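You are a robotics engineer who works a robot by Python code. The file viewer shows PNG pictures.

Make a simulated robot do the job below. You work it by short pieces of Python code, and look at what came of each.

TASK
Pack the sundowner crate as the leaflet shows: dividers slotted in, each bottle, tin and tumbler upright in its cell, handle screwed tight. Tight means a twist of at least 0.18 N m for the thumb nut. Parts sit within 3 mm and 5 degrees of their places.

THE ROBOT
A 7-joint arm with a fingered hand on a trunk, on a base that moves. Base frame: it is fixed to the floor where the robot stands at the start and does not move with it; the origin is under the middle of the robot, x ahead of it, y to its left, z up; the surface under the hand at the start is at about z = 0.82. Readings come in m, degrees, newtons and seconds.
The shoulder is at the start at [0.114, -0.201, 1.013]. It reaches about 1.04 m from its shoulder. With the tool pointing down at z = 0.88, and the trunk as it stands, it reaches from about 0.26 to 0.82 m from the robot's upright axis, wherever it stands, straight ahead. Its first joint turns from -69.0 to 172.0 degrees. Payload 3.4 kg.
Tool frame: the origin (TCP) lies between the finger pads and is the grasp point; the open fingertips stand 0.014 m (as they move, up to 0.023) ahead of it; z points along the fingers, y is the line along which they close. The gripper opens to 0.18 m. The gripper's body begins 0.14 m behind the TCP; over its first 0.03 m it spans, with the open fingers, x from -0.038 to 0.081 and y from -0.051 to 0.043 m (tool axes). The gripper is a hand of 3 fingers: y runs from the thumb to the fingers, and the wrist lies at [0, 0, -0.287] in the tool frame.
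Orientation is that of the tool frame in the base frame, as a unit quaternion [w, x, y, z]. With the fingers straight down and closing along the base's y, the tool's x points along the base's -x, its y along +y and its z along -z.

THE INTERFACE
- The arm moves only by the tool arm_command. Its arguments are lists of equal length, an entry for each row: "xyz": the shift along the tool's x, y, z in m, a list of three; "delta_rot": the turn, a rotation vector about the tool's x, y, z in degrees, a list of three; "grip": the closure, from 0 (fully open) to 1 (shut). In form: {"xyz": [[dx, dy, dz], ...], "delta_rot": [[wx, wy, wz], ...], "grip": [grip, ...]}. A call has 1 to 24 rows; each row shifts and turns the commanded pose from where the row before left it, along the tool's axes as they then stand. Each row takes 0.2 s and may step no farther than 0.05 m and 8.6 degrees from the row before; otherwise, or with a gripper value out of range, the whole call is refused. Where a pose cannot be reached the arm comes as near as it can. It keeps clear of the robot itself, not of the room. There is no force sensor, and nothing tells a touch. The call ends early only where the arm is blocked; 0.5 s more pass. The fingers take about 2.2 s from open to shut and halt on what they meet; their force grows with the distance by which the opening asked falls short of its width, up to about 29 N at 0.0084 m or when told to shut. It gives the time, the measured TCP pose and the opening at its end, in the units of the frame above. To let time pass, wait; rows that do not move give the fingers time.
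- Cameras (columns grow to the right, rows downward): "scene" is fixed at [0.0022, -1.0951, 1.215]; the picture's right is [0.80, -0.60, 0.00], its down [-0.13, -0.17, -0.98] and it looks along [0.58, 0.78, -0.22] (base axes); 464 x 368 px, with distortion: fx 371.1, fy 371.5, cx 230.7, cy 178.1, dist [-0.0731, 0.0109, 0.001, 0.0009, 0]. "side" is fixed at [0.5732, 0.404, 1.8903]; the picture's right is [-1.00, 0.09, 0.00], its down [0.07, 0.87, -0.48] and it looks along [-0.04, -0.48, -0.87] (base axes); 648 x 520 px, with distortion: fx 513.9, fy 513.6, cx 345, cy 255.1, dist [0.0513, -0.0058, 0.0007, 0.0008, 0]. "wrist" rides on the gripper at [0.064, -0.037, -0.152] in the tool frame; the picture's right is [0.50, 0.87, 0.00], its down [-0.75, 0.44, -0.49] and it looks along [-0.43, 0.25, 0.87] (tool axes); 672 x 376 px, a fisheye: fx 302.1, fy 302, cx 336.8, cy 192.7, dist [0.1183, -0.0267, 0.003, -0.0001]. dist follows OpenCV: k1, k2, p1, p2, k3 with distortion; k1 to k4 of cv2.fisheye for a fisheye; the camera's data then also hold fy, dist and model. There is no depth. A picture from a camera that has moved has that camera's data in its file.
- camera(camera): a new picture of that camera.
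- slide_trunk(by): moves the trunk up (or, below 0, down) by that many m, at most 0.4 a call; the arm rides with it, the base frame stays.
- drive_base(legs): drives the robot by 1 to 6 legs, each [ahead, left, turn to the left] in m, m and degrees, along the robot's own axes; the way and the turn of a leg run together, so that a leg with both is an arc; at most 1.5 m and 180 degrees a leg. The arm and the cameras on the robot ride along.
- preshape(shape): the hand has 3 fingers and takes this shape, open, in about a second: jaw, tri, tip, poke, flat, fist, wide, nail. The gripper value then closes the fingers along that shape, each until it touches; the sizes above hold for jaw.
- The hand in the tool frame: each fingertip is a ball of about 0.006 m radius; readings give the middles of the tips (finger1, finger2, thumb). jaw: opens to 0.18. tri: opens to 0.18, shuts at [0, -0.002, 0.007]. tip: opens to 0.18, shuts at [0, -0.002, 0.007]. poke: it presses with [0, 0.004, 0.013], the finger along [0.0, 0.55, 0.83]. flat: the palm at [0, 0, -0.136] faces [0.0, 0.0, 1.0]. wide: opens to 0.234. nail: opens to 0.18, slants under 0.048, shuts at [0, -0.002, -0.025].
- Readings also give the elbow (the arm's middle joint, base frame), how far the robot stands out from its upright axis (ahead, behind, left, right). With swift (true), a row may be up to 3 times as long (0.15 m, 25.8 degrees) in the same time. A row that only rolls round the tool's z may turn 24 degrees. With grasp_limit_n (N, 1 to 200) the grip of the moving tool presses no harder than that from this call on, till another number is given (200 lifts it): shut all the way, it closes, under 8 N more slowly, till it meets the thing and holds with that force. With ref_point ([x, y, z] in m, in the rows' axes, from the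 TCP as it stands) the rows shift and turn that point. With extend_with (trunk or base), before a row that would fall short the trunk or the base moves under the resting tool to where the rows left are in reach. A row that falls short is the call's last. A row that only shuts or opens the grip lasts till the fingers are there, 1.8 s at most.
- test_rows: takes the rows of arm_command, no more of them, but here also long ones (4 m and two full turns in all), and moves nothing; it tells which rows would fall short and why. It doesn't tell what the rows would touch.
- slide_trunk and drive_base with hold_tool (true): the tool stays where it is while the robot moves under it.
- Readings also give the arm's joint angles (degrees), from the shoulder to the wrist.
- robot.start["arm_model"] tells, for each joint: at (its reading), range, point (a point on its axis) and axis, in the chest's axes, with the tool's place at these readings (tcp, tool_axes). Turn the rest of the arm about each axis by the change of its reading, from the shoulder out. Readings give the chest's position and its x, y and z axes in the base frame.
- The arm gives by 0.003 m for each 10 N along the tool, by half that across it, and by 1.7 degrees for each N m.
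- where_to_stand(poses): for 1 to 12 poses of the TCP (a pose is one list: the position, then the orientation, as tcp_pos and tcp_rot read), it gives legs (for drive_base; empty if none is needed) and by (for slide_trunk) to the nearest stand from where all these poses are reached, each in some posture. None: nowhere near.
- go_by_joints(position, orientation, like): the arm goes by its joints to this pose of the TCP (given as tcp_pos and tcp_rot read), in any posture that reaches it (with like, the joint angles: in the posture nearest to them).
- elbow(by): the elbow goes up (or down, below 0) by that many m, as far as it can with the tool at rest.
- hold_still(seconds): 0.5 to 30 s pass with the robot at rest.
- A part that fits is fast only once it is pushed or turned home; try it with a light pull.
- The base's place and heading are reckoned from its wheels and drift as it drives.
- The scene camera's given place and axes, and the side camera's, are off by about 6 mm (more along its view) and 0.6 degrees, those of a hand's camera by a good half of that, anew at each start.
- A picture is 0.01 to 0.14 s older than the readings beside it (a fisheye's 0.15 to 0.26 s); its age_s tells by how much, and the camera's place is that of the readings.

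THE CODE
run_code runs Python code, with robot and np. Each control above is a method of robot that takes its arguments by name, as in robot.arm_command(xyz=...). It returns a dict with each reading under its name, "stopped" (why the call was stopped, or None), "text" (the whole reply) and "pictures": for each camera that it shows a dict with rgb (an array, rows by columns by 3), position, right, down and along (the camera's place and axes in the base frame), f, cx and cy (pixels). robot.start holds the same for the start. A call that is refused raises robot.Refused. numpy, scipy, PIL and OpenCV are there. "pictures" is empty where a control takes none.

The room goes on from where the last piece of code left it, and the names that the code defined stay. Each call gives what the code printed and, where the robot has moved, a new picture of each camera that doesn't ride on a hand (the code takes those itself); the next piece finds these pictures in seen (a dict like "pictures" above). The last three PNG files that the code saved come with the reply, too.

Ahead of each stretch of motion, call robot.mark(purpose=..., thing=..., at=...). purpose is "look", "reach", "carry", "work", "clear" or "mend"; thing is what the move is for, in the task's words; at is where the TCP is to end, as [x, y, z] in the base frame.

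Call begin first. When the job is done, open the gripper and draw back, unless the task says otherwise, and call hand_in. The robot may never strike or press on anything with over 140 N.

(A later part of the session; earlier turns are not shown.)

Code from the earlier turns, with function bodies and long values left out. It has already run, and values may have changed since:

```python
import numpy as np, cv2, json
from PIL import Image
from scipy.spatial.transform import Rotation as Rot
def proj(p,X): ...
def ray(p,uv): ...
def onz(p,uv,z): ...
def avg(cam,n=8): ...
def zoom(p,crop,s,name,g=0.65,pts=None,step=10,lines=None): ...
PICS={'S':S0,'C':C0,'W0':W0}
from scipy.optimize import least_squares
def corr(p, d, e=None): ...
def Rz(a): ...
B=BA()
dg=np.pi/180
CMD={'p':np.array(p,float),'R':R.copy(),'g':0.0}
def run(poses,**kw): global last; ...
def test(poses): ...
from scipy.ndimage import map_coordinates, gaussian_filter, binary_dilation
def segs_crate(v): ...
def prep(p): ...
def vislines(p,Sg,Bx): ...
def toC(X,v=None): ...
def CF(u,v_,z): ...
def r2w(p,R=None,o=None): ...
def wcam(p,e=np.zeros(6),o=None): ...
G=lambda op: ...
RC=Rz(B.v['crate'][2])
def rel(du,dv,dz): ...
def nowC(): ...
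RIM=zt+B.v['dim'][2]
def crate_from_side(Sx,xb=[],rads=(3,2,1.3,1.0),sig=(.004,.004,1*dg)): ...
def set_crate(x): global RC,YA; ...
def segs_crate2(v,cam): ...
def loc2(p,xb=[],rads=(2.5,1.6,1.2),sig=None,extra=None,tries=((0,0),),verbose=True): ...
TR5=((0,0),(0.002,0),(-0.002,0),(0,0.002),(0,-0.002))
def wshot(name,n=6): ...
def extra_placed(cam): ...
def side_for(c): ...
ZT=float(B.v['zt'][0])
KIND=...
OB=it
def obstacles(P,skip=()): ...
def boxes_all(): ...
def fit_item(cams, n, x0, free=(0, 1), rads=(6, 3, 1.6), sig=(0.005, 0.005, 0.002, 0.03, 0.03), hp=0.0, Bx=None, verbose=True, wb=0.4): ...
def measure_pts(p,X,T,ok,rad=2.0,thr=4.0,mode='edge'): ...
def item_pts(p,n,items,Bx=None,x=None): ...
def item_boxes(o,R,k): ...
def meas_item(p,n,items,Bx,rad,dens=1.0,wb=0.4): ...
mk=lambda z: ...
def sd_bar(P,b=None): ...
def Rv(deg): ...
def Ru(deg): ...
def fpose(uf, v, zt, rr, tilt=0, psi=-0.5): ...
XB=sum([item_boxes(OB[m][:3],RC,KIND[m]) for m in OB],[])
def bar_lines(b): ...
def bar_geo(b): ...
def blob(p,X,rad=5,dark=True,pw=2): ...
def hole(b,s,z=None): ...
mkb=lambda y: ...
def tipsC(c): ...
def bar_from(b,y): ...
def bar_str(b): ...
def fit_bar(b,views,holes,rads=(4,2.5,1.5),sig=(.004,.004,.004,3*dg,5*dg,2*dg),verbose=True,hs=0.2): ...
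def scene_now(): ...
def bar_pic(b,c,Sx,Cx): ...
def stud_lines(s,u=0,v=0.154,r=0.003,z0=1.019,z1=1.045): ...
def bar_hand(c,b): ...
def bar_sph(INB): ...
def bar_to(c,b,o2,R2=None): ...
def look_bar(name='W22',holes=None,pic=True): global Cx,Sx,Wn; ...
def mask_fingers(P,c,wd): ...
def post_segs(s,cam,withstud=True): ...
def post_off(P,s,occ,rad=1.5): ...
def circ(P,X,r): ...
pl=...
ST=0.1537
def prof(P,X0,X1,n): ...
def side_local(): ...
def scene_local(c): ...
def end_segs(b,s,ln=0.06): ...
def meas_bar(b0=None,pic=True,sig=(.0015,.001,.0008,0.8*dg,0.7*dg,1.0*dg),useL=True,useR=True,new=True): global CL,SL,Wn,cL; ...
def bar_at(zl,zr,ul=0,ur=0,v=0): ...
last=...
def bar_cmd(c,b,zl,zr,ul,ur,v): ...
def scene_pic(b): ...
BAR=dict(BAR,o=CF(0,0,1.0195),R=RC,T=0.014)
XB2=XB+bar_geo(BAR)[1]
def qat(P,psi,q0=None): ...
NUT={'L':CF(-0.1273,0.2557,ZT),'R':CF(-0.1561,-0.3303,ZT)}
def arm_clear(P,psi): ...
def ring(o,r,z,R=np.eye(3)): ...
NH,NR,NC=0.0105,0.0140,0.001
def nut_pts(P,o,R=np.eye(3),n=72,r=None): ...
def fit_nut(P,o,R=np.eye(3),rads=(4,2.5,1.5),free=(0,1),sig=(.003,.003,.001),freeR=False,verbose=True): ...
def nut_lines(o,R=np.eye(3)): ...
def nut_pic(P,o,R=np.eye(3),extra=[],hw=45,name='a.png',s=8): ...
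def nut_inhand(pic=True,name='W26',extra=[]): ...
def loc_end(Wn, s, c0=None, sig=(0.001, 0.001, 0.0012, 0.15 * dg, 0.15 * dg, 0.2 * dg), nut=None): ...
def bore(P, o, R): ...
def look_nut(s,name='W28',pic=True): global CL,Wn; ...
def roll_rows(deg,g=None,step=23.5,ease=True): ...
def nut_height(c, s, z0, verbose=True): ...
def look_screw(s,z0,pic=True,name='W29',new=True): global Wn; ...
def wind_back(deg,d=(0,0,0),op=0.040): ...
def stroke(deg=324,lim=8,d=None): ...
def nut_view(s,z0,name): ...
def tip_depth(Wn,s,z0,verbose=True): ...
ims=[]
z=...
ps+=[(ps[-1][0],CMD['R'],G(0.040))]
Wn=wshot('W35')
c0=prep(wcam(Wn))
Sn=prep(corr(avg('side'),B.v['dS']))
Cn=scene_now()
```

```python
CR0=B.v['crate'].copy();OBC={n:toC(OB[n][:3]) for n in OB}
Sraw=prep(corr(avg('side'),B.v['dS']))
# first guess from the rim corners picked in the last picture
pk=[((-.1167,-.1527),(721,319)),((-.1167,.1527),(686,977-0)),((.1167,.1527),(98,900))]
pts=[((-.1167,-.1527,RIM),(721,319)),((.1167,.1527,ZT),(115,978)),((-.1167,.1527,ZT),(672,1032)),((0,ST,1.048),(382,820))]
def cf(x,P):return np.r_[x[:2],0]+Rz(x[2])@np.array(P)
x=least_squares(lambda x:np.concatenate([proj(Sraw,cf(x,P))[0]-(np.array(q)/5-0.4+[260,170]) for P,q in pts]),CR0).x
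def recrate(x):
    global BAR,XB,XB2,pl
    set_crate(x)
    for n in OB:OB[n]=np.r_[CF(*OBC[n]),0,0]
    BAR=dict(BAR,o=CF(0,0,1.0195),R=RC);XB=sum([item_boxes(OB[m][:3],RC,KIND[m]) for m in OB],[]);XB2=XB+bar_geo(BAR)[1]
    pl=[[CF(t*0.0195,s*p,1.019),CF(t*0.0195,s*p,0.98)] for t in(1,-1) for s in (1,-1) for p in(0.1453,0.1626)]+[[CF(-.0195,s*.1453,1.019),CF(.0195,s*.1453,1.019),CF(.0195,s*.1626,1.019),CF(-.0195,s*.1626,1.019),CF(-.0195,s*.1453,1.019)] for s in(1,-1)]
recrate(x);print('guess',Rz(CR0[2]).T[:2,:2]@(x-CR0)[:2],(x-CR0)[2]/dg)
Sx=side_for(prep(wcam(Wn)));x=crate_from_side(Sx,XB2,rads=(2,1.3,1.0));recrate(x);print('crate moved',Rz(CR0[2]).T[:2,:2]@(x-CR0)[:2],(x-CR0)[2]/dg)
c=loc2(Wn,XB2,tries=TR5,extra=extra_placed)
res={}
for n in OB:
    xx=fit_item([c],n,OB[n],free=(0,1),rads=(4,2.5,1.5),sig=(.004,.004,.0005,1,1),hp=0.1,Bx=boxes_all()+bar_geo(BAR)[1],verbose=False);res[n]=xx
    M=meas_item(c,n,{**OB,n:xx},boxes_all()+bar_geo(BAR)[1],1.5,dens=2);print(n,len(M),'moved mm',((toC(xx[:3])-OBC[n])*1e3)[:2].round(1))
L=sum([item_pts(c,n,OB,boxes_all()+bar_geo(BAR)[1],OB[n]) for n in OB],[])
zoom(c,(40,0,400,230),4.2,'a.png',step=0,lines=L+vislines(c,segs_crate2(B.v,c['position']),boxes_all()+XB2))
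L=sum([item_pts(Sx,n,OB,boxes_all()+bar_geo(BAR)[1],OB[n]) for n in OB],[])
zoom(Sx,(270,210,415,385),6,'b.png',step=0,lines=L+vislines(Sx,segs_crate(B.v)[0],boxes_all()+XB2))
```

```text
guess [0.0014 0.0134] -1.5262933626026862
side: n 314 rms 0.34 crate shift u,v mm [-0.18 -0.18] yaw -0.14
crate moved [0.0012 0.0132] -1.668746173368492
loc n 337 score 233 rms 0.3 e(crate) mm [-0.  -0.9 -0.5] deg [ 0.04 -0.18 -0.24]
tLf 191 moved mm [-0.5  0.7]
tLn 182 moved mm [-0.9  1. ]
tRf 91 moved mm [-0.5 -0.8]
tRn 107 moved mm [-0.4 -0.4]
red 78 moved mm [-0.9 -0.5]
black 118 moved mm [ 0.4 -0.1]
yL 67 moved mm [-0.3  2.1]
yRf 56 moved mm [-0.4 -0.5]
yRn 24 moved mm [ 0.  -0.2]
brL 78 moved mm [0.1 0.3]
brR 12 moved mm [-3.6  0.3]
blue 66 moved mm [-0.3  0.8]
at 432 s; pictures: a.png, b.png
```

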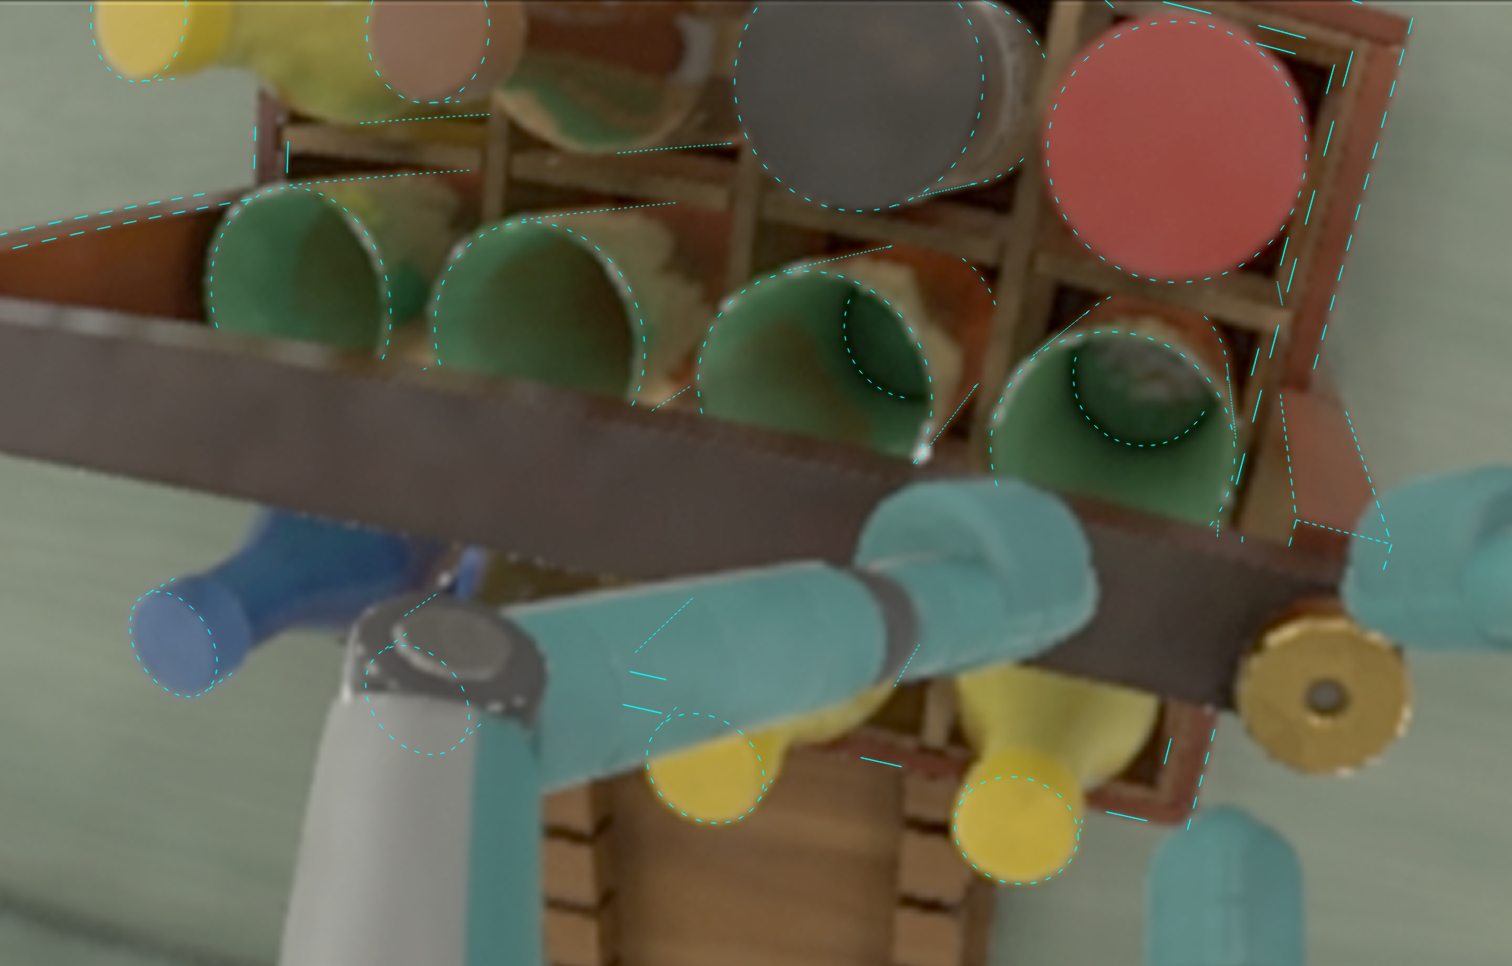

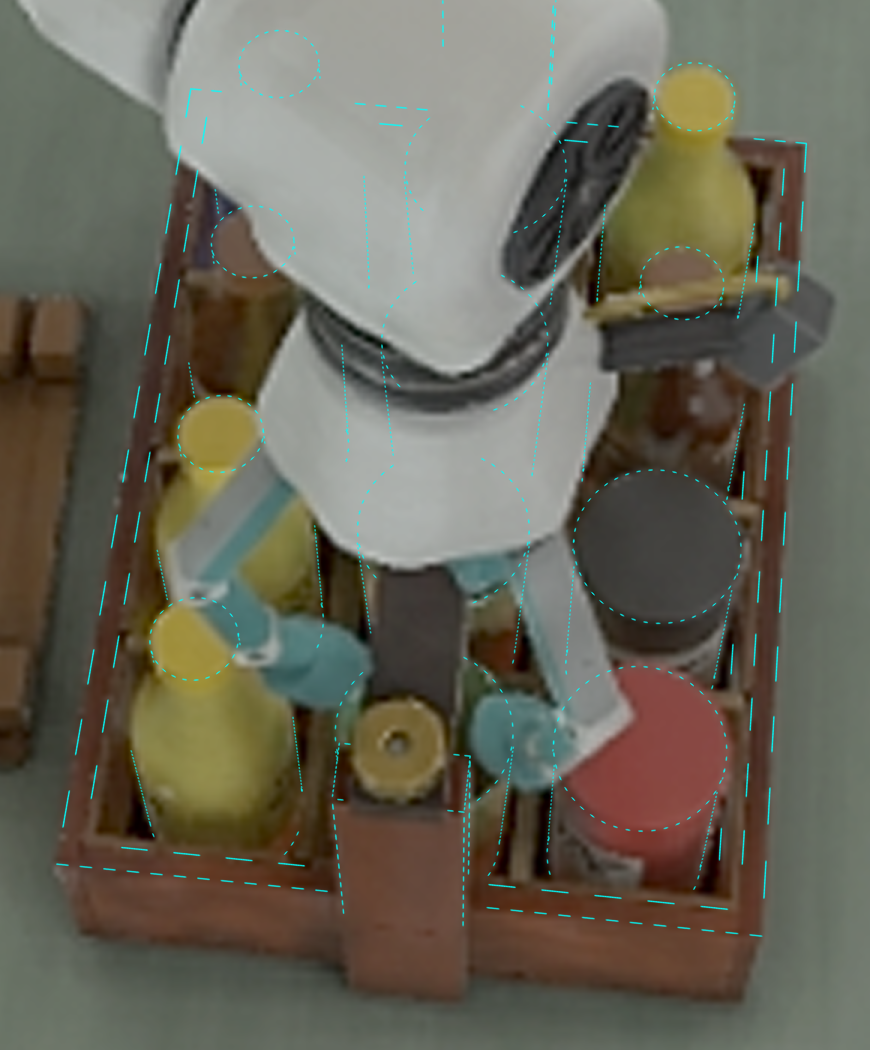

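```python
NH=0.0148;ZB=1.0335
def nut_lines(o,R=np.eye(3)):return [ring(o,NR,0.0055,R),ring(o,NR,NH-NC,R),ring(o,0.0035,NH-NC,R)]
z,o=nut_height(c,1,ZB);print(toC(c['tcp']),toC(o))
robot.mark(purpose='mend',thing='thumb nut',at=[float(a) for a in CF(0,ST,1.0497)])
ps=roll_rows(-298);p0,R0=CMD['p'],ps[-1][1]
d=np.array([0,ST,1.066])-toC(c['tcp']);print(d)
for s,a in((0.2,8),(0.55,16),(0.85,22),(1,24),(1,24)):ps.append((rel(*(d*[s,s,s*s])),R0@Rz(-a*dg),CMD['g']))
print(test(ps)[:22]);run(ps)
Wn=wshot('W36');c=loc2(Wn,XB2,tries=TR5,extra=extra_placed);z,o=nut_height(c,1,ZB);print('tcp - stud',((toC(c['tcp'])-[0,ST,0])*1e3).round(1))
on=fit_nut(c,CF(0,ST,ZB),freeR=True);print('nut - tcp',(RC.T@(on-c['tcp'])*1e3).round(1));nut_pic(c,on,np.eye(3),bar_lines(BAR)[4:8]+pl,hw=55,s=7)
```

```text
nut bottom z 1.0334 lateral -0.4 mm r 0.0139 n 58 rms 0.38
[-0.0115  0.1348  1.0828] [-0.0002  0.1541  1.0334]
[ 0.0115  0.0189 -0.0168]
every row is in reach

t 435.9 tcp [0.5692, 0.0915, 1.0641] err mm [-2.  -0.2 -0.7] deg [-0.06 -0.1  -0.24] open 0.0404 q [102.5, 3.0, -84.8, 42.0, -88.0, 100.9, -159.7] stopped None
loc n 344 score 200 rms 0.44 e(crate) mm [-1.1 -1.3  0.8] deg [-0.05  0.03 -0.8 ]
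nut bottom z 1.0336 lateral -0.7 mm r 0.0141 n 57 rms 0.29
tcp - stud [   0.3   -0.7 1066.6]
nut [0.0003 0.1543 1.0335] r 0.014 n 62 rms 0.23
nut - tcp [  0.1   1.4 -33.1]
at 436 s; pictures: scene, side, a.png
```

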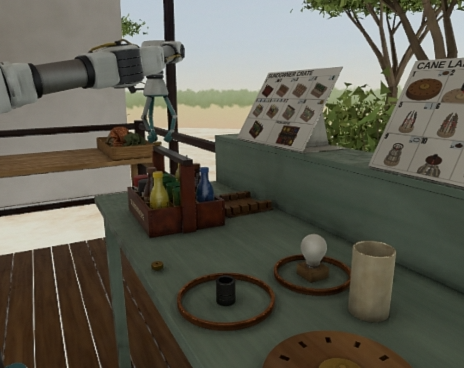

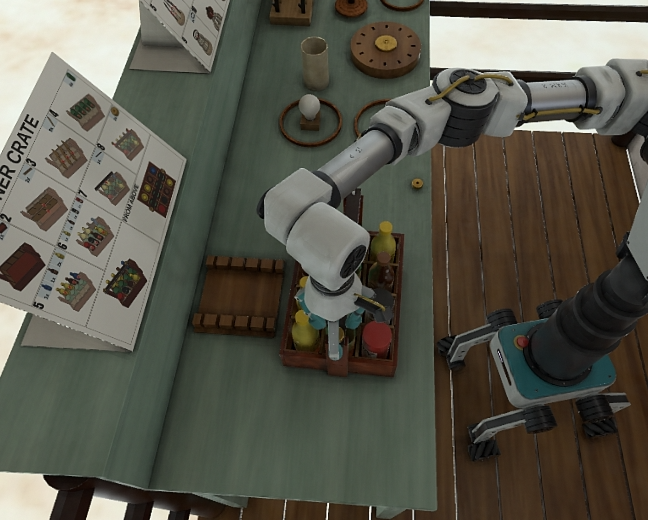

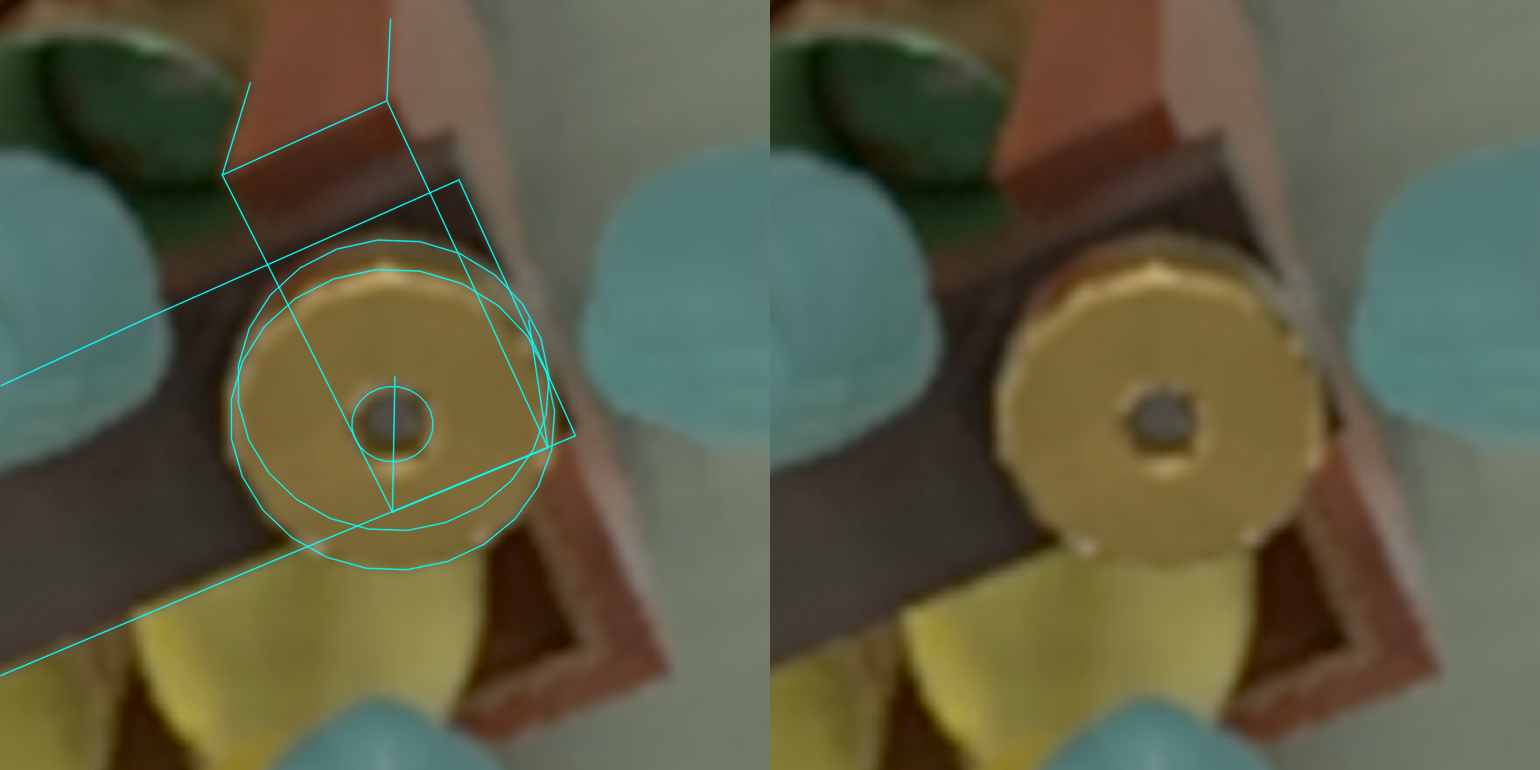

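```python
def nut_phase(c,o):
    # turn of the twelve-sided outline, degrees clockwise, modulo 30
    Q=dict(c,mask=np.zeros_like(c['mask']));a=np.linspace(0,2*np.pi,240,endpoint=False);D=np.c_[np.cos(a),np.sin(a),0*a];T=np.c_[-np.sin(a),np.cos(a),0*a];ok=np.ones(240,bool)
    for t in c['tcp']+c['tips']@c['R'].T:
        d=t-o;d[2]=0
        if np.linalg.norm(d)<0.022:ok&=D@(d/np.linalg.norm(d))<np.cos(26*dg)
    X=o+[0,0,NH-NC]+D*NR;M=measure_pts(Q,X,T,ok,2.0);I=M[:,0].astype(int);P=np.array([np.ravel(onz(c,m[1:3],X[0,2])) for m in M])-X[0]*[0,0,1]-np.r_[o[:2],0]
    an=np.arctan2(P[:,1],P[:,0]);r=np.hypot(P[:,0],P[:,1]);A=np.c_[np.ones(len(an)),np.cos(an),np.sin(an),np.cos(2*an),np.sin(2*an),np.cos(12*an),np.sin(12*an)]
    k=least_squares(lambda k:(A@k-r)*M[:,5]/0.0002,np.r_[NR,np.zeros(6)],x_scale=1e-3,loss='soft_l1').x
    return (-np.arctan2(k[6],k[5])/dg/12)%30,np.hypot(k[5],k[6])
def twist(s,name,pic=False):
    Wn=wshot(name);c=loc2(Wn,XB2,tries=TR5,extra=extra_placed,verbose=False,sig=(.002,.002,.002,.35*dg,.35*dg,1.0*dg));Rc=r2w(CMD['p'],CMD['R'])[1]
    lag=Rot.from_matrix(c['R']@Rc.T).as_rotvec()[2]/dg;z,o=nut_height(c,s,ZB,verbose=False);ph,am=nut_phase(c,o);on=c['R'].T@(o-c['tcp']);tp=c['tips']
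    ang=(np.arctan2(tp[:,1]-on[1],tp[:,0]-on[0])/dg-[30,150,-90]+180)%360-180
    hd=-np.arctan2(c['R'][1,1],c['R'][0,1])/dg
    print('hand lag %.2f deg | hand %.2f | nut phase %.1f (amp %.2f mm) z %.4f | nut in hand %s | tips lag %s mean %.1f, z %s | q7 %.1f open %.4f'%(lag,hd,ph,am*1e3,z,(on*1e3).round(1),(-ang).round(0),-ang.mean(),(tp[:,2]*1e3).round(1),last['joint angles'][6],last['opening']))
    u,v=proj(c,c['tcp']+c['R'][:,2]*0.002)[0];u=int(round(u));v=int(round(v))
    return c,o,zoom(c,(u-50,v-50,u+50,v+50),5,'a.png',step=0)
R0=CMD['R'].copy();ps=[(rel(0.0002*s,0.0014*s,-0.0158*s),R0@Rz(a*dg),CMD['g']) for s,a in((0.3,0),(0.62,1),(0.87,2),(1,3),(1,3),(1,3))]
run(ps);c,o,im0=twist(1,'T0')
```

```text
t 437.1 tcp [0.5708, 0.0918, 1.0498] err mm [-0.8 -1.3  0.8] deg [-0.1   0.06  0.28] open 0.0404 q [101.3, 3.1, -85.2, 42.5, -88.4, 99.7, -157.1] stopped None
hand lag 0.24 deg | hand -23.04 | nut phase 23.5 (amp 0.09 mm) z 1.0347 | nut in hand [-0.7 -1.3 15.4] | tips lag [-2.  3. -1.] mean 0.1, z [6.7 7.1 6.8] | q7 -157.1 open 0.0404
at 437 s; pictures: scene, side, a.png
```

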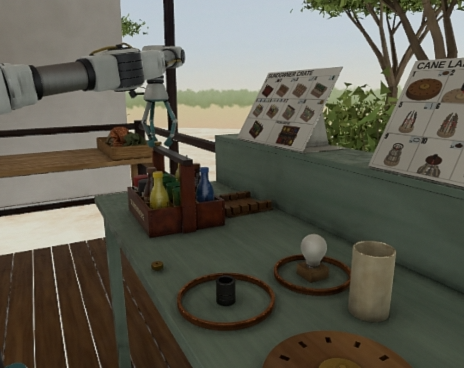

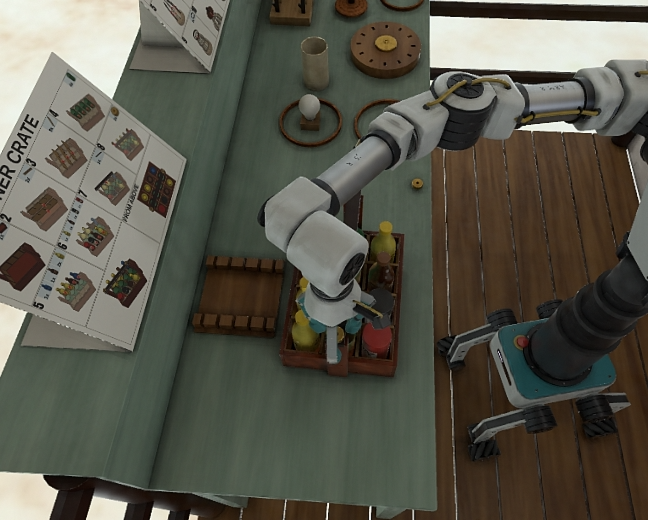

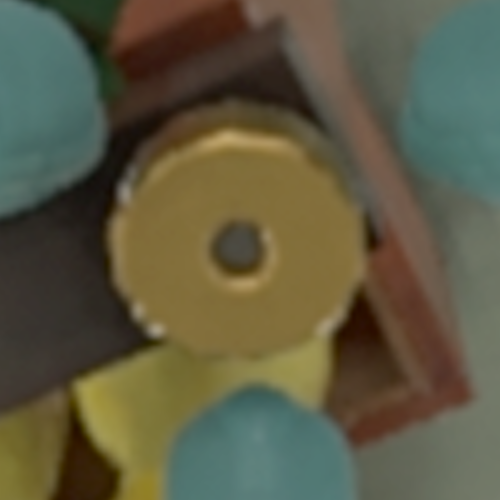

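```python
robot.mark(purpose='work',thing='thumb nut',at=[float(a) for a in CF(0,ST,1.0497)])
p1=rel(-0.0007,-0.0012,0);run([(p1,CMD['R'],G(0.033)),(p1,CMD['R'],1.0),(p1,CMD['R'],1.0)],grasp_limit_n=14)
c,o,im1=twist(1,'T1')
def turn(deg,step=4):
    n=int(np.ceil(abs(deg)/step));R0=CMD['R'].copy();run([(CMD['p'],R0@Rz(deg*min(i+1,n)/n*dg),CMD['g']) for i in range(n+2)])
turn(8);c,o,im2=twist(1,'T2')
Image.fromarray(np.hstack([im0,im1,im2])).save('a.png')
```

```text
t 438.7 tcp [0.5697, 0.0917, 1.0479] err mm [-1.  -0.3 -1.1] deg [-0.1   0.06  0.28] open 0.0247 q [101.3, 3.5, -85.2, 43.2, -88.3, 99.7, -156.7] stopped None
hand lag 0.23 deg | hand -23.02 | nut phase 4.4 (amp 0.07 mm) z 1.0344 | nut in hand [-0.5 -0.1 14.9] | tips lag [-4.  2. -2.] mean -1.2, z [7.1 6.8 6.7] | q7 -156.7 open 0.0247
t 439.8 tcp [0.5702, 0.0912, 1.0477] err mm [-0.5 -0.8 -1.3] deg [-0.23 -0.11  0.4 ] open 0.0248 q [101.3, 3.5, -85.3, 43.3, -88.4, 99.6, -148.7] stopped None
hand lag 0.14 deg | hand -14.94 | nut phase 29.1 (amp 0.05 mm) z 1.0345 | nut in hand [ 0.3 -0.2 14.7] | tips lag [5. 6. 1.] mean 4.0, z [7.1 6.5 6.7] | q7 -148.7 open 0.0248
at 440 s; pictures: scene, side, a.png
```

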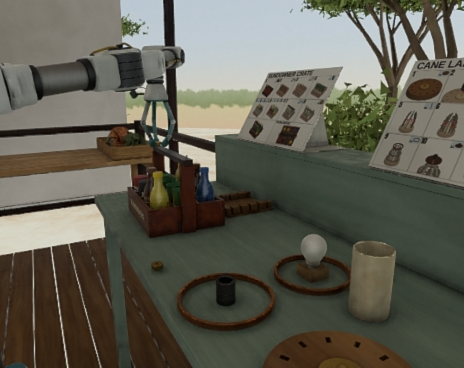

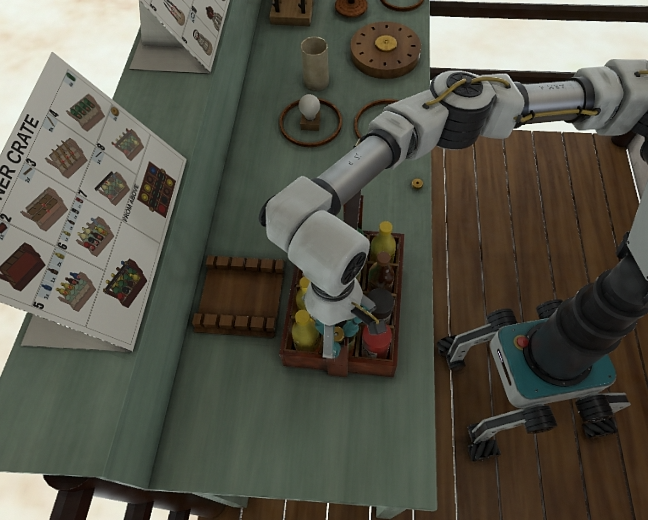

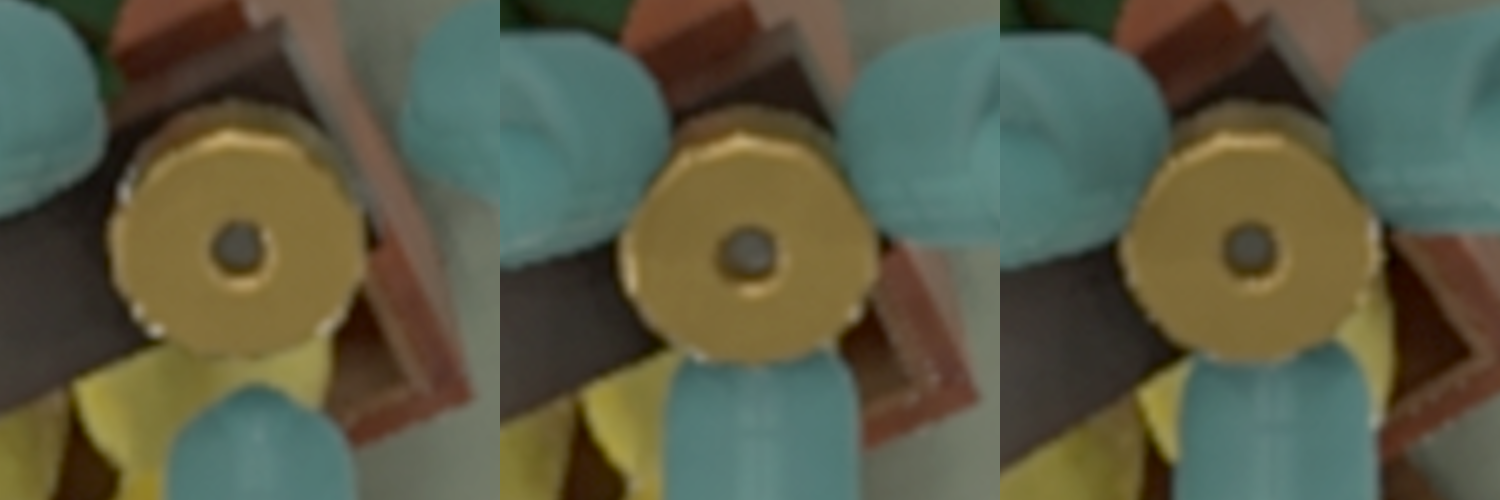

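```python
ims=[]
for i in range(2):
    turn(8);c,o,im=twist(1,'T%d'%(3+i));ims.append(im)
    if np.hypot(*(c['R'].T@(o-c['tcp']))[:2])>0.0025:break
Image.fromarray(np.hstack([im2]+ims)).save('a.png')
```

```text
t 440.9 tcp [0.5692, 0.0895, 1.0495] err mm [-1.5 -2.5  0.5] deg [-0.09  0.08  0.25] open 0.0249 q [101.3, 3.5, -85.3, 43.2, -88.3, 99.6, -140.6] stopped None
hand lag 0.12 deg | hand -6.92 | nut phase 23.1 (amp 0.10 mm) z 1.0334 | nut in hand [ 0.5 -0.1 15.6] | tips lag [ 5. -2.  2.] mean 1.7, z [7.3 5.3 6.7] | q7 -140.6 open 0.0249
t 442.1 tcp [0.568, 0.0889, 1.0504] err mm [-2.7 -3.1  1.4] deg [-0.33 -0.16  0.63] open 0.0253 q [101.3, 3.5, -85.5, 43.5, -88.4, 99.7, -132.8] stopped None
hand lag 0.75 deg | hand 0.45 | nut phase 1.6 (amp 0.12 mm) z 1.0353 | nut in hand [ 0.8  0.6 14.7] | tips lag [ 8. -2.  5.] mean 3.9, z [7.4 5.8 6. ] | q7 -132.8 open 0.0253
at 442 s; pictures: scene, side, a.png
```

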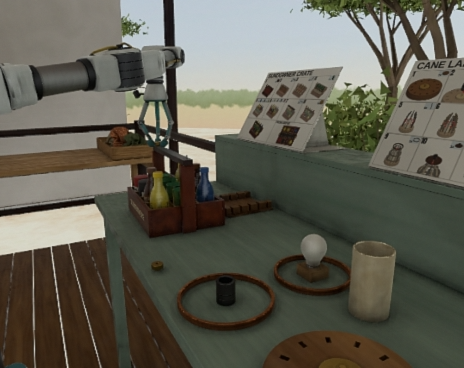

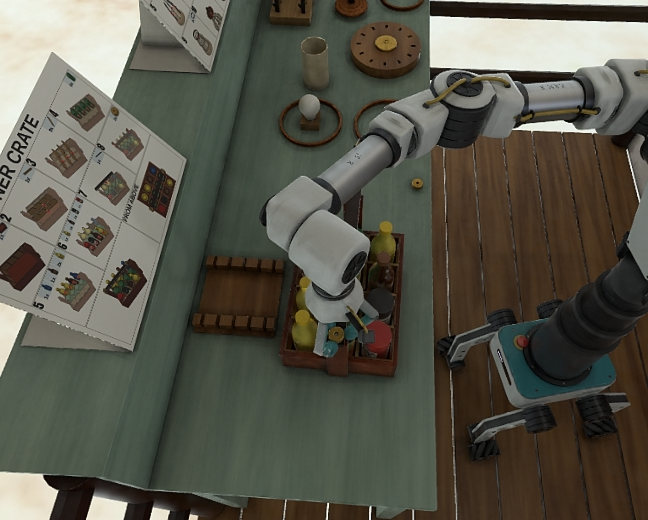

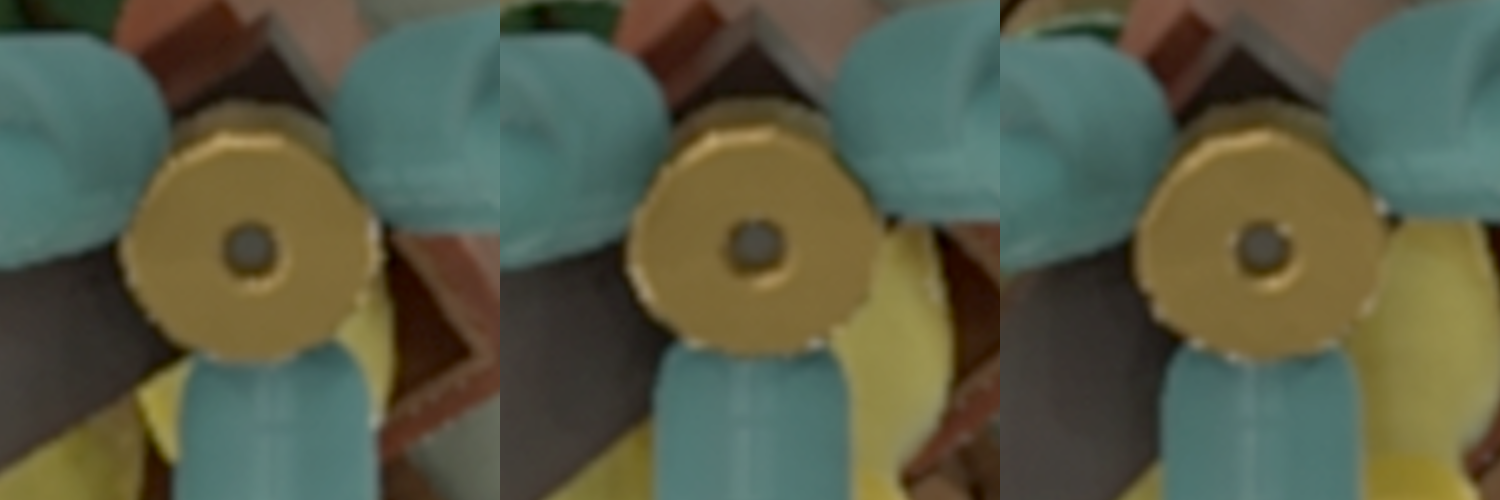

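```python
def nut_top(name,s=1,N=300,hw=0.019):
    Wn=PICS[name];c=loc2(Wn,XB2,tries=TR5,extra=extra_placed,verbose=False,sig=(.002,.002,.002,.35*dg,.35*dg,1.0*dg));z,o=nut_height(c,s,ZB,verbose=False)
    t=np.linspace(-hw,hw,N);U,V=np.meshgrid(-t,-t,indexing='ij');X=o+[0,0,NH-NC]+U.reshape(-1,1)*RC[:,0]+V.reshape(-1,1)*RC[:,1];uv=proj(c,X)
    im=np.stack([map_coordinates(c['rgb'][...,k].astype(float),[uv[:,1],uv[:,0]],order=3) for k in range(3)],-1).reshape(N,N,3);return im,np.hypot(U,V)
def top_strip(names,s=1):
    A=[];Bb=[]
    for n in names:
        im,rr=nut_top(n,s);g=im[...,:2].mean(-1);m=np.median(g[(rr>0.006)&(rr<0.011)])
        A.append(np.clip((np.clip(im,0,255)/255)**0.65*255,0,255));Bb.append(np.repeat(np.clip(128+(g/m-1)*1100,0,255)[...,None],3,-1))
    Image.fromarray(np.vstack([np.hstack(A),np.hstack(Bb)]).astype(np.uint8)).save('a.png')
top_strip(['T0','T1','T2','T3','T4'])
```

```text
at 442 s; pictures: a.png
```

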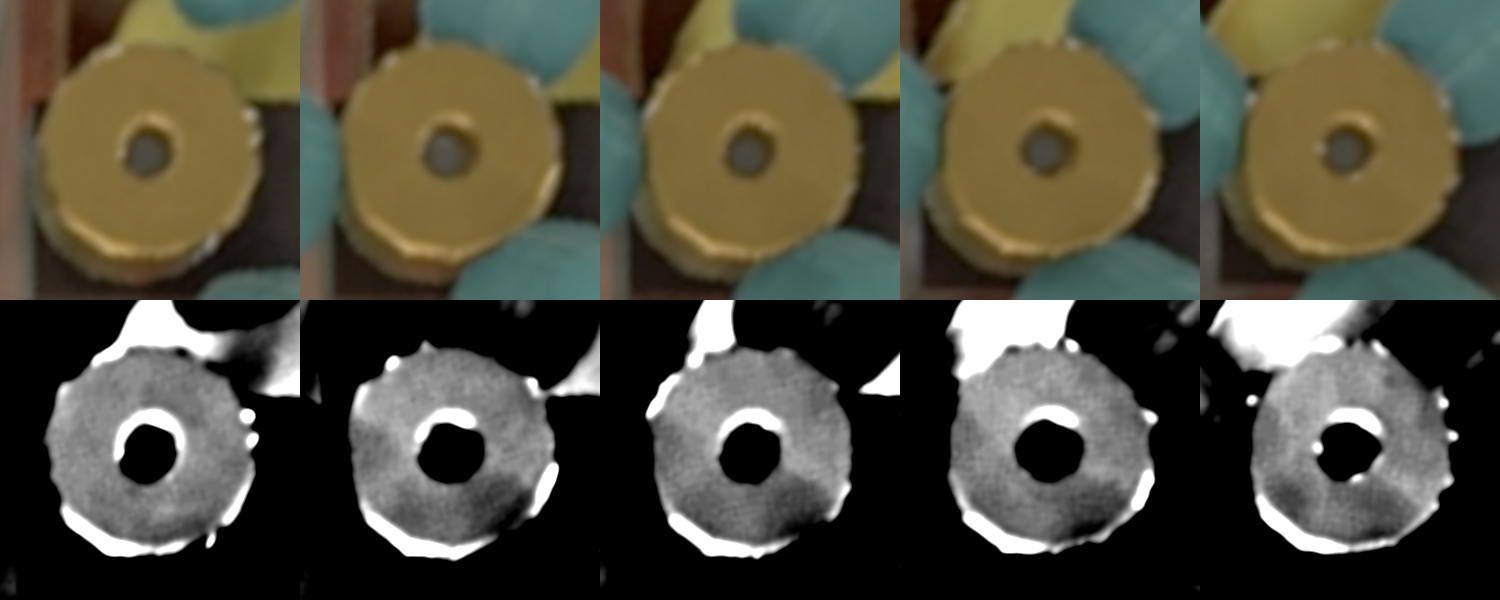

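```python
q_l=np.array(last['joint angles']);run([(CMD['p'],CMD['R'],G(0.036))]*2)
c,o,im=twist(1,'T5');print('joint change',(np.array(last['joint angles'])-q_l).round(1))
def img_shift(n1,n2,s=1):
    # small turn and shift of the hand between two wrist pictures, from the same crate edges
    W1,W2=PICS[n1],PICS[n2];c1=loc2(W1,XB2,tries=TR5,extra=extra_placed,verbose=False,sig=(.002,.002,.002,.35*dg,.35*dg,1.0*dg))
    g1,g2=[cv2.GaussianBlur(np.clip(W['rgb'],0,255).astype(np.uint8).mean(-1).astype(np.float32),(0,0),0.8) for W in(W1,W2)];g1,g2=[np.clip(g*150/g.mean()*0.8,0,255).astype(np.uint8) for g in(g1,g2)]
    m=(~(cv2.dilate((prep(W1)['mask']|prep(W2)['mask']).astype(np.uint8),np.ones((15,15)))>0)).astype(np.uint8);m[:8]=m[-8:]=0;m[:,:25]=m[:,-25:]=0
    p=cv2.goodFeaturesToTrack(g1,400,0.01,6,mask=m);q,st,er=cv2.calcOpticalFlowPyrLK(g1,g2,p,None,winSize=(13,13),maxLevel=2);p,q=p[st[:,0]==1,0],q[st[:,0]==1,0]
    D=np.array([np.ravel(ray(c1,a)) for a in p]);D/=np.linalg.norm(D,axis=1)[:,None];dist=np.zeros(len(D));ts=np.r_[np.arange(0.1,0.6,0.003),np.arange(0.6,4,0.03)]
    for i,d in enumerate(D):
        X=c1['position']+ts[:,None]*d;L=(X-CF(0,0,0))@RC;O=obstacles(X,skip=('table','leaflet','wall'));h=(np.min(list(O.values()),0)<0.002)|((X[:,2]<ZT)&(L[:,0]>-0.197)&(L[:,1]<0.43))|(X[:,2]<0);dist[i]=ts[h.argmax()] if h.any() else 5
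    X=c1['position']+D*dist[:,None]
    def f(e):
        E=Rot.from_rotvec(e[3:]).as_matrix();Q=dict(c1,position=c1['tcp']+e[:3]+E@(c1['position']-c1['tcp']),**{a:E@c1[a] for a in('right','down','along')});return ((proj(Q,X)-q)/0.15).ravel()
    r=least_squares(f,np.zeros(6),x_scale=0.003,loss='cauchy');print(n1,'->',n2,'n',len(p),'shift mm',(RC.T@r.x[:3]*1e3).round(2),'turn deg',(RC.T@r.x[3:]/dg).round(3),'median px',np.median(np.abs(r.fun)*.15).round(2));return r.x
e=img_shift('T4','T5');e=img_shift('T0','T1')
top_strip(['T0','T4','T5'])
```

```text
t 443.5 tcp [0.5698, 0.09, 1.0486] err mm [-0.9 -2.  -0.4] deg [-0.33 -0.16 -0.02] open 0.0343 q [101.4, 3.5, -85.5, 43.4, -88.4, 99.6, -132.2] stopped None
hand lag 0.09 deg | hand 1.11 | nut phase 6.4 (amp 0.12 mm) z 1.0354 | nut in hand [-0.2 -0.2 13.8] | tips lag [ 7.  1. -1.] mean 2.3, z [7.1 7.1 6.3] | q7 -132.2 open 0.0343
joint change [ 0.1  0.   0.  -0.1  0.  -0.1  0.6]
T4 -> T5 n 176 shift mm [0.46 1.48 0.36] turn deg [-0.156 -0.37  -0.748] median px 0.33
T0 -> T1 n 200 shift mm [-0.78 -0.95 -0.65] turn deg [ 0.011  0.025 -0.074] median px 0.25
at 443 s; pictures: scene, side, a.png
```

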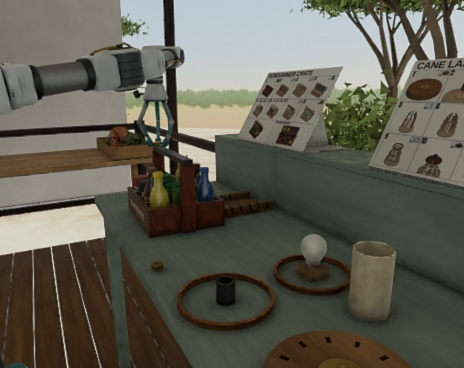

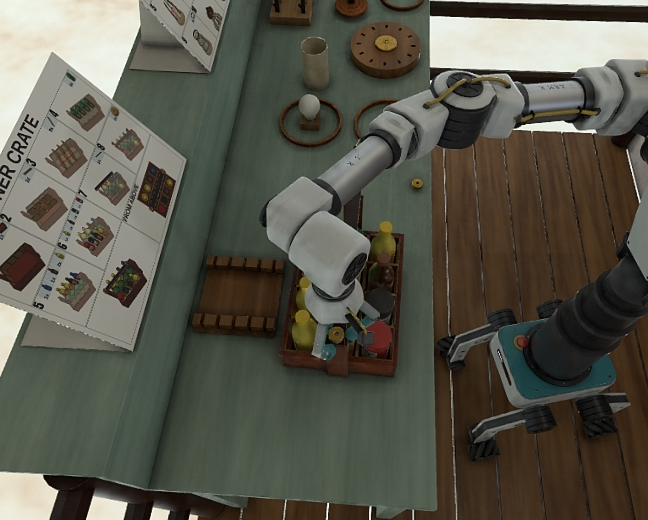

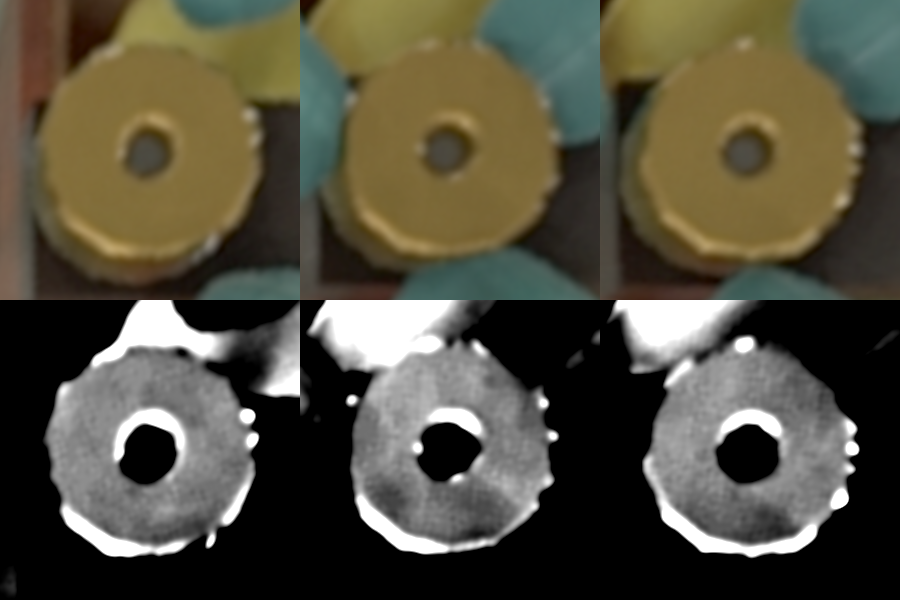

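```python
p1=rel(0,0,0.001);run([(p1,CMD['R'],G(0.031)),(p1,CMD['R'],1.0),(p1,CMD['R'],1.0)],grasp_limit_n=22)
ims=[];c,o,im=twist(1,'T6');ims.append(im);q0=last['joint angles'][6];tot=0
for i in range(3):
    turn(6,3);tot+=6;c,o,im=twist(1,'T%d'%(7+i));ims.append(im);lag=Rot.from_matrix(c['R']@r2w(CMD['p'],CMD['R'])[1].T).as_rotvec()[2]/dg
    print('   q7 lag',round(q0+tot-last['joint angles'][6],2))
    if lag>0.95 or np.hypot(*(c['R'].T@(o-c['tcp']))[:2])>0.002 or np.hypot(*(np.array(last['tcp_pos'])-CMD['p']-[-0.001,-0.0012,0])[:2])>0.0035:break
Image.fromarray(np.hstack(ims)).save('b.png');top_strip(['T5']+['T%d'%(6+k) for k in range(len(ims))])
```

```text
t 444.4 tcp [0.5687, 0.0908, 1.0471] err mm [-2.  -1.2 -2.9] deg [-0.33 -0.16 -0.02] open 0.0292 q [101.4, 3.4, -85.5, 43.5, -88.4, 99.6, -132.1] stopped None
hand lag -0.04 deg | hand 1.24 | nut phase 0.2 (amp 0.09 mm) z 1.0354 | nut in hand [-1.4  0.1 15.7] | tips lag [ 2.  2. -4.] mean -0.1, z [4.9 6.  5.3] | q7 -132.1 open 0.0292
t 445.4 tcp [0.5691, 0.0904, 1.0471] err mm [-1.6 -1.6 -2.9] deg [-0.33 -0.14  0.39] open 0.0288 q [101.4, 3.3, -85.5, 43.1, -88.3, 99.7, -126.7] stopped None
hand lag 0.45 deg | hand 6.75 | nut phase 24.5 (amp 0.08 mm) z 1.0358 | nut in hand [-0.4 -0.8 13.4] | tips lag [ 5.  6. -1.] mean 3.6, z [5.1 6.2 5.3] | q7 -126.7 open 0.0288
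   q7 lag 0.6
t 446.4 tcp [0.5691, 0.0903, 1.0472] err mm [-1.6 -1.7 -2.8] deg [-0.3   0.2   0.53] open 0.0288 q [101.4, 3.2, -85.5, 42.8, -88.2, 99.8, -121.0] stopped None
hand lag 0.53 deg | hand 12.68 | nut phase 3.4 (amp 0.17 mm) z 1.0359 | nut in hand [-0.8 -0.6 14.3] | tips lag [ 7.  9. -3.] mean 4.2, z [5.1 5.9 4.8] | q7 -121.0 open 0.0288
   q7 lag 0.9
t 447.7 tcp [0.5702, 0.0909, 1.0497] err mm [-0.5 -1.1 -0.3] deg [ 0.16 -0.03  0.73] open 0.0288 q [101.3, 3.6, -85.4, 43.4, -88.1, 99.5, -115.0] stopped None
hand lag 0.45 deg | hand 18.75 | nut phase 6.9 (amp 0.03 mm) z 1.0375 | nut in hand [-0.8 -0.5 13.4] | tips lag [12. 13. -3.] mean 7.0, z [3.8 5.4 4.8] | q7 -115.0 open 0.0288
   q7 lag 0.9
at 448 s; pictures: scene, side, b.png, a.png
```

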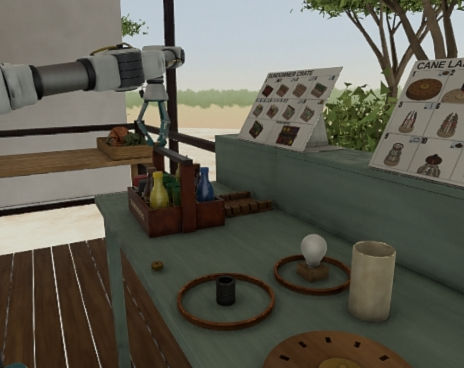

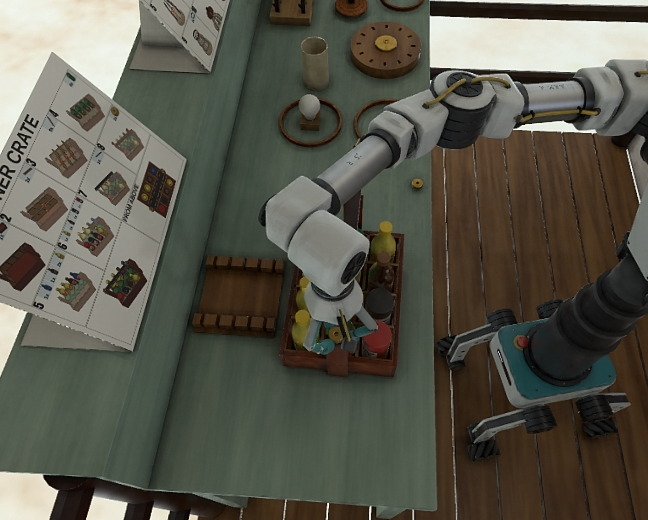

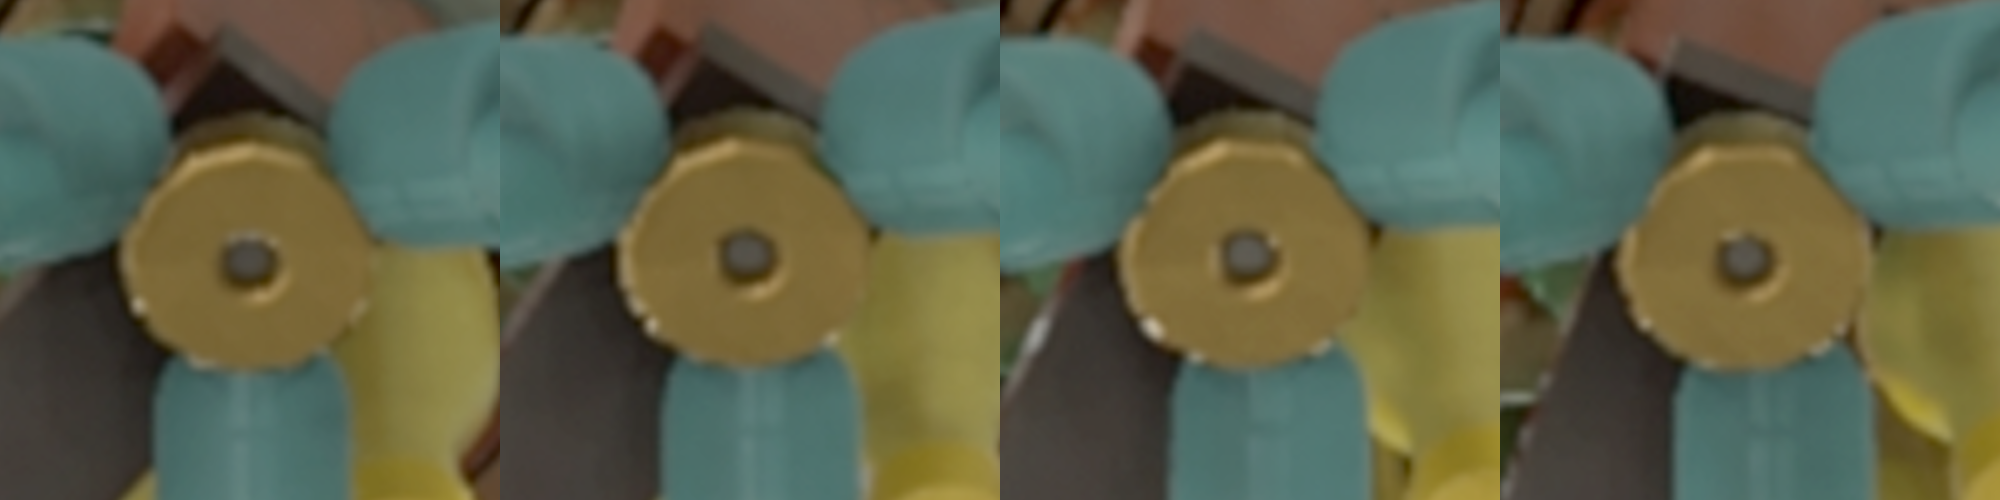

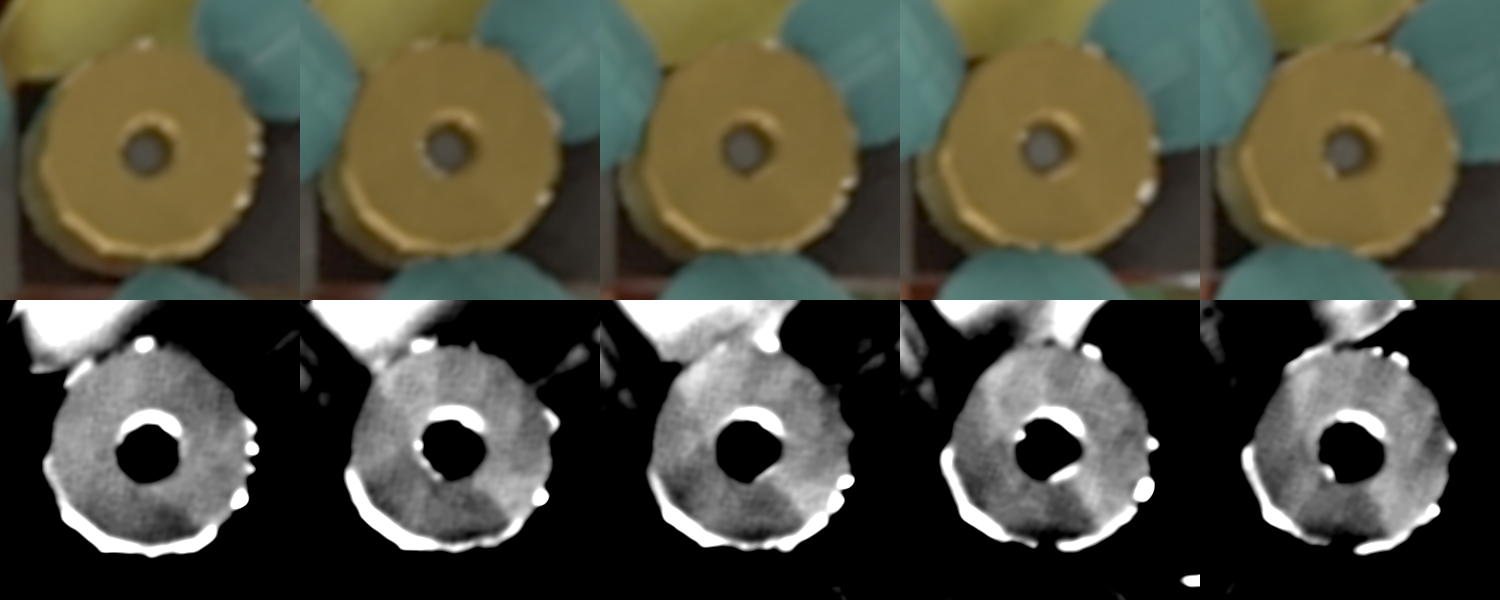

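```python
robot.mark(purpose='clear',thing='thumb nut',at=[float(a) for a in r2w(rel(0,0,0.03))])
q_l=np.array(last['joint angles']);run([(CMD['p'],CMD['R'],G(0.042))]*2)
c,o,im=twist(1,'T10');print('joint change',(np.array(last['joint angles'])-q_l).round(1));e=img_shift('T9','T10');print('loc e',(RC.T@c['e'][:3]*1e3).round(1))
top_strip(['T0','T5','T10'])
nR=toC(NUT['R']);print(nR)
for nm,P in[('nR',NUT['R']+[0,0,0.0165]),('sR',CF(0,-ST,1.06))]:
    q,e=qat(P,0);print(nm,q.round(0),round(e,5))
k_=nowC();psi0=-np.arctan2((RC.T@r2w(CMD['p'],CMD['R'])[1])[1,1],(RC.T@r2w(CMD['p'],CMD['R'])[1])[0,1])/dg;print(k_,-psi0)
```

```text
t 449.2 tcp [0.5705, 0.0907, 1.0497] err mm [-0.2 -1.3 -0.3] deg [ 0.07 -0.09  0.06] open 0.0427 q [101.4, 3.6, -85.3, 43.3, -88.1, 99.5, -114.6] stopped None
hand lag 0.10 deg | hand 19.11 | nut phase 10.8 (amp 0.06 mm) z 1.0348 | nut in hand [-0.9 -0.8 15.2] | tips lag [ 0.  3. -3.] mean 0.1, z [7.1 6.9 7.2] | q7 -114.6 open 0.0427
joint change [ 0.1  0.   0.1 -0.1  0.   0.   0.4]
T9 -> T10 n 219 shift mm [ 0.06 -0.02  0.79] turn deg [-0.022 -0.08  -0.473] median px 0.32
loc e [ 0.  -1.3 -0. ]
[-0.1472 -0.348   0.8224]
nR [  80.   86.  -92.  115.  -97.   77. -133.] 0.0
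sR [ 101.   48.  -83.   82.  -86.  103. -128.] 1e-05
[0.0003 0.156  1.05  ] -8.331253826631599
at 449 s; pictures: scene, side, a.png
```

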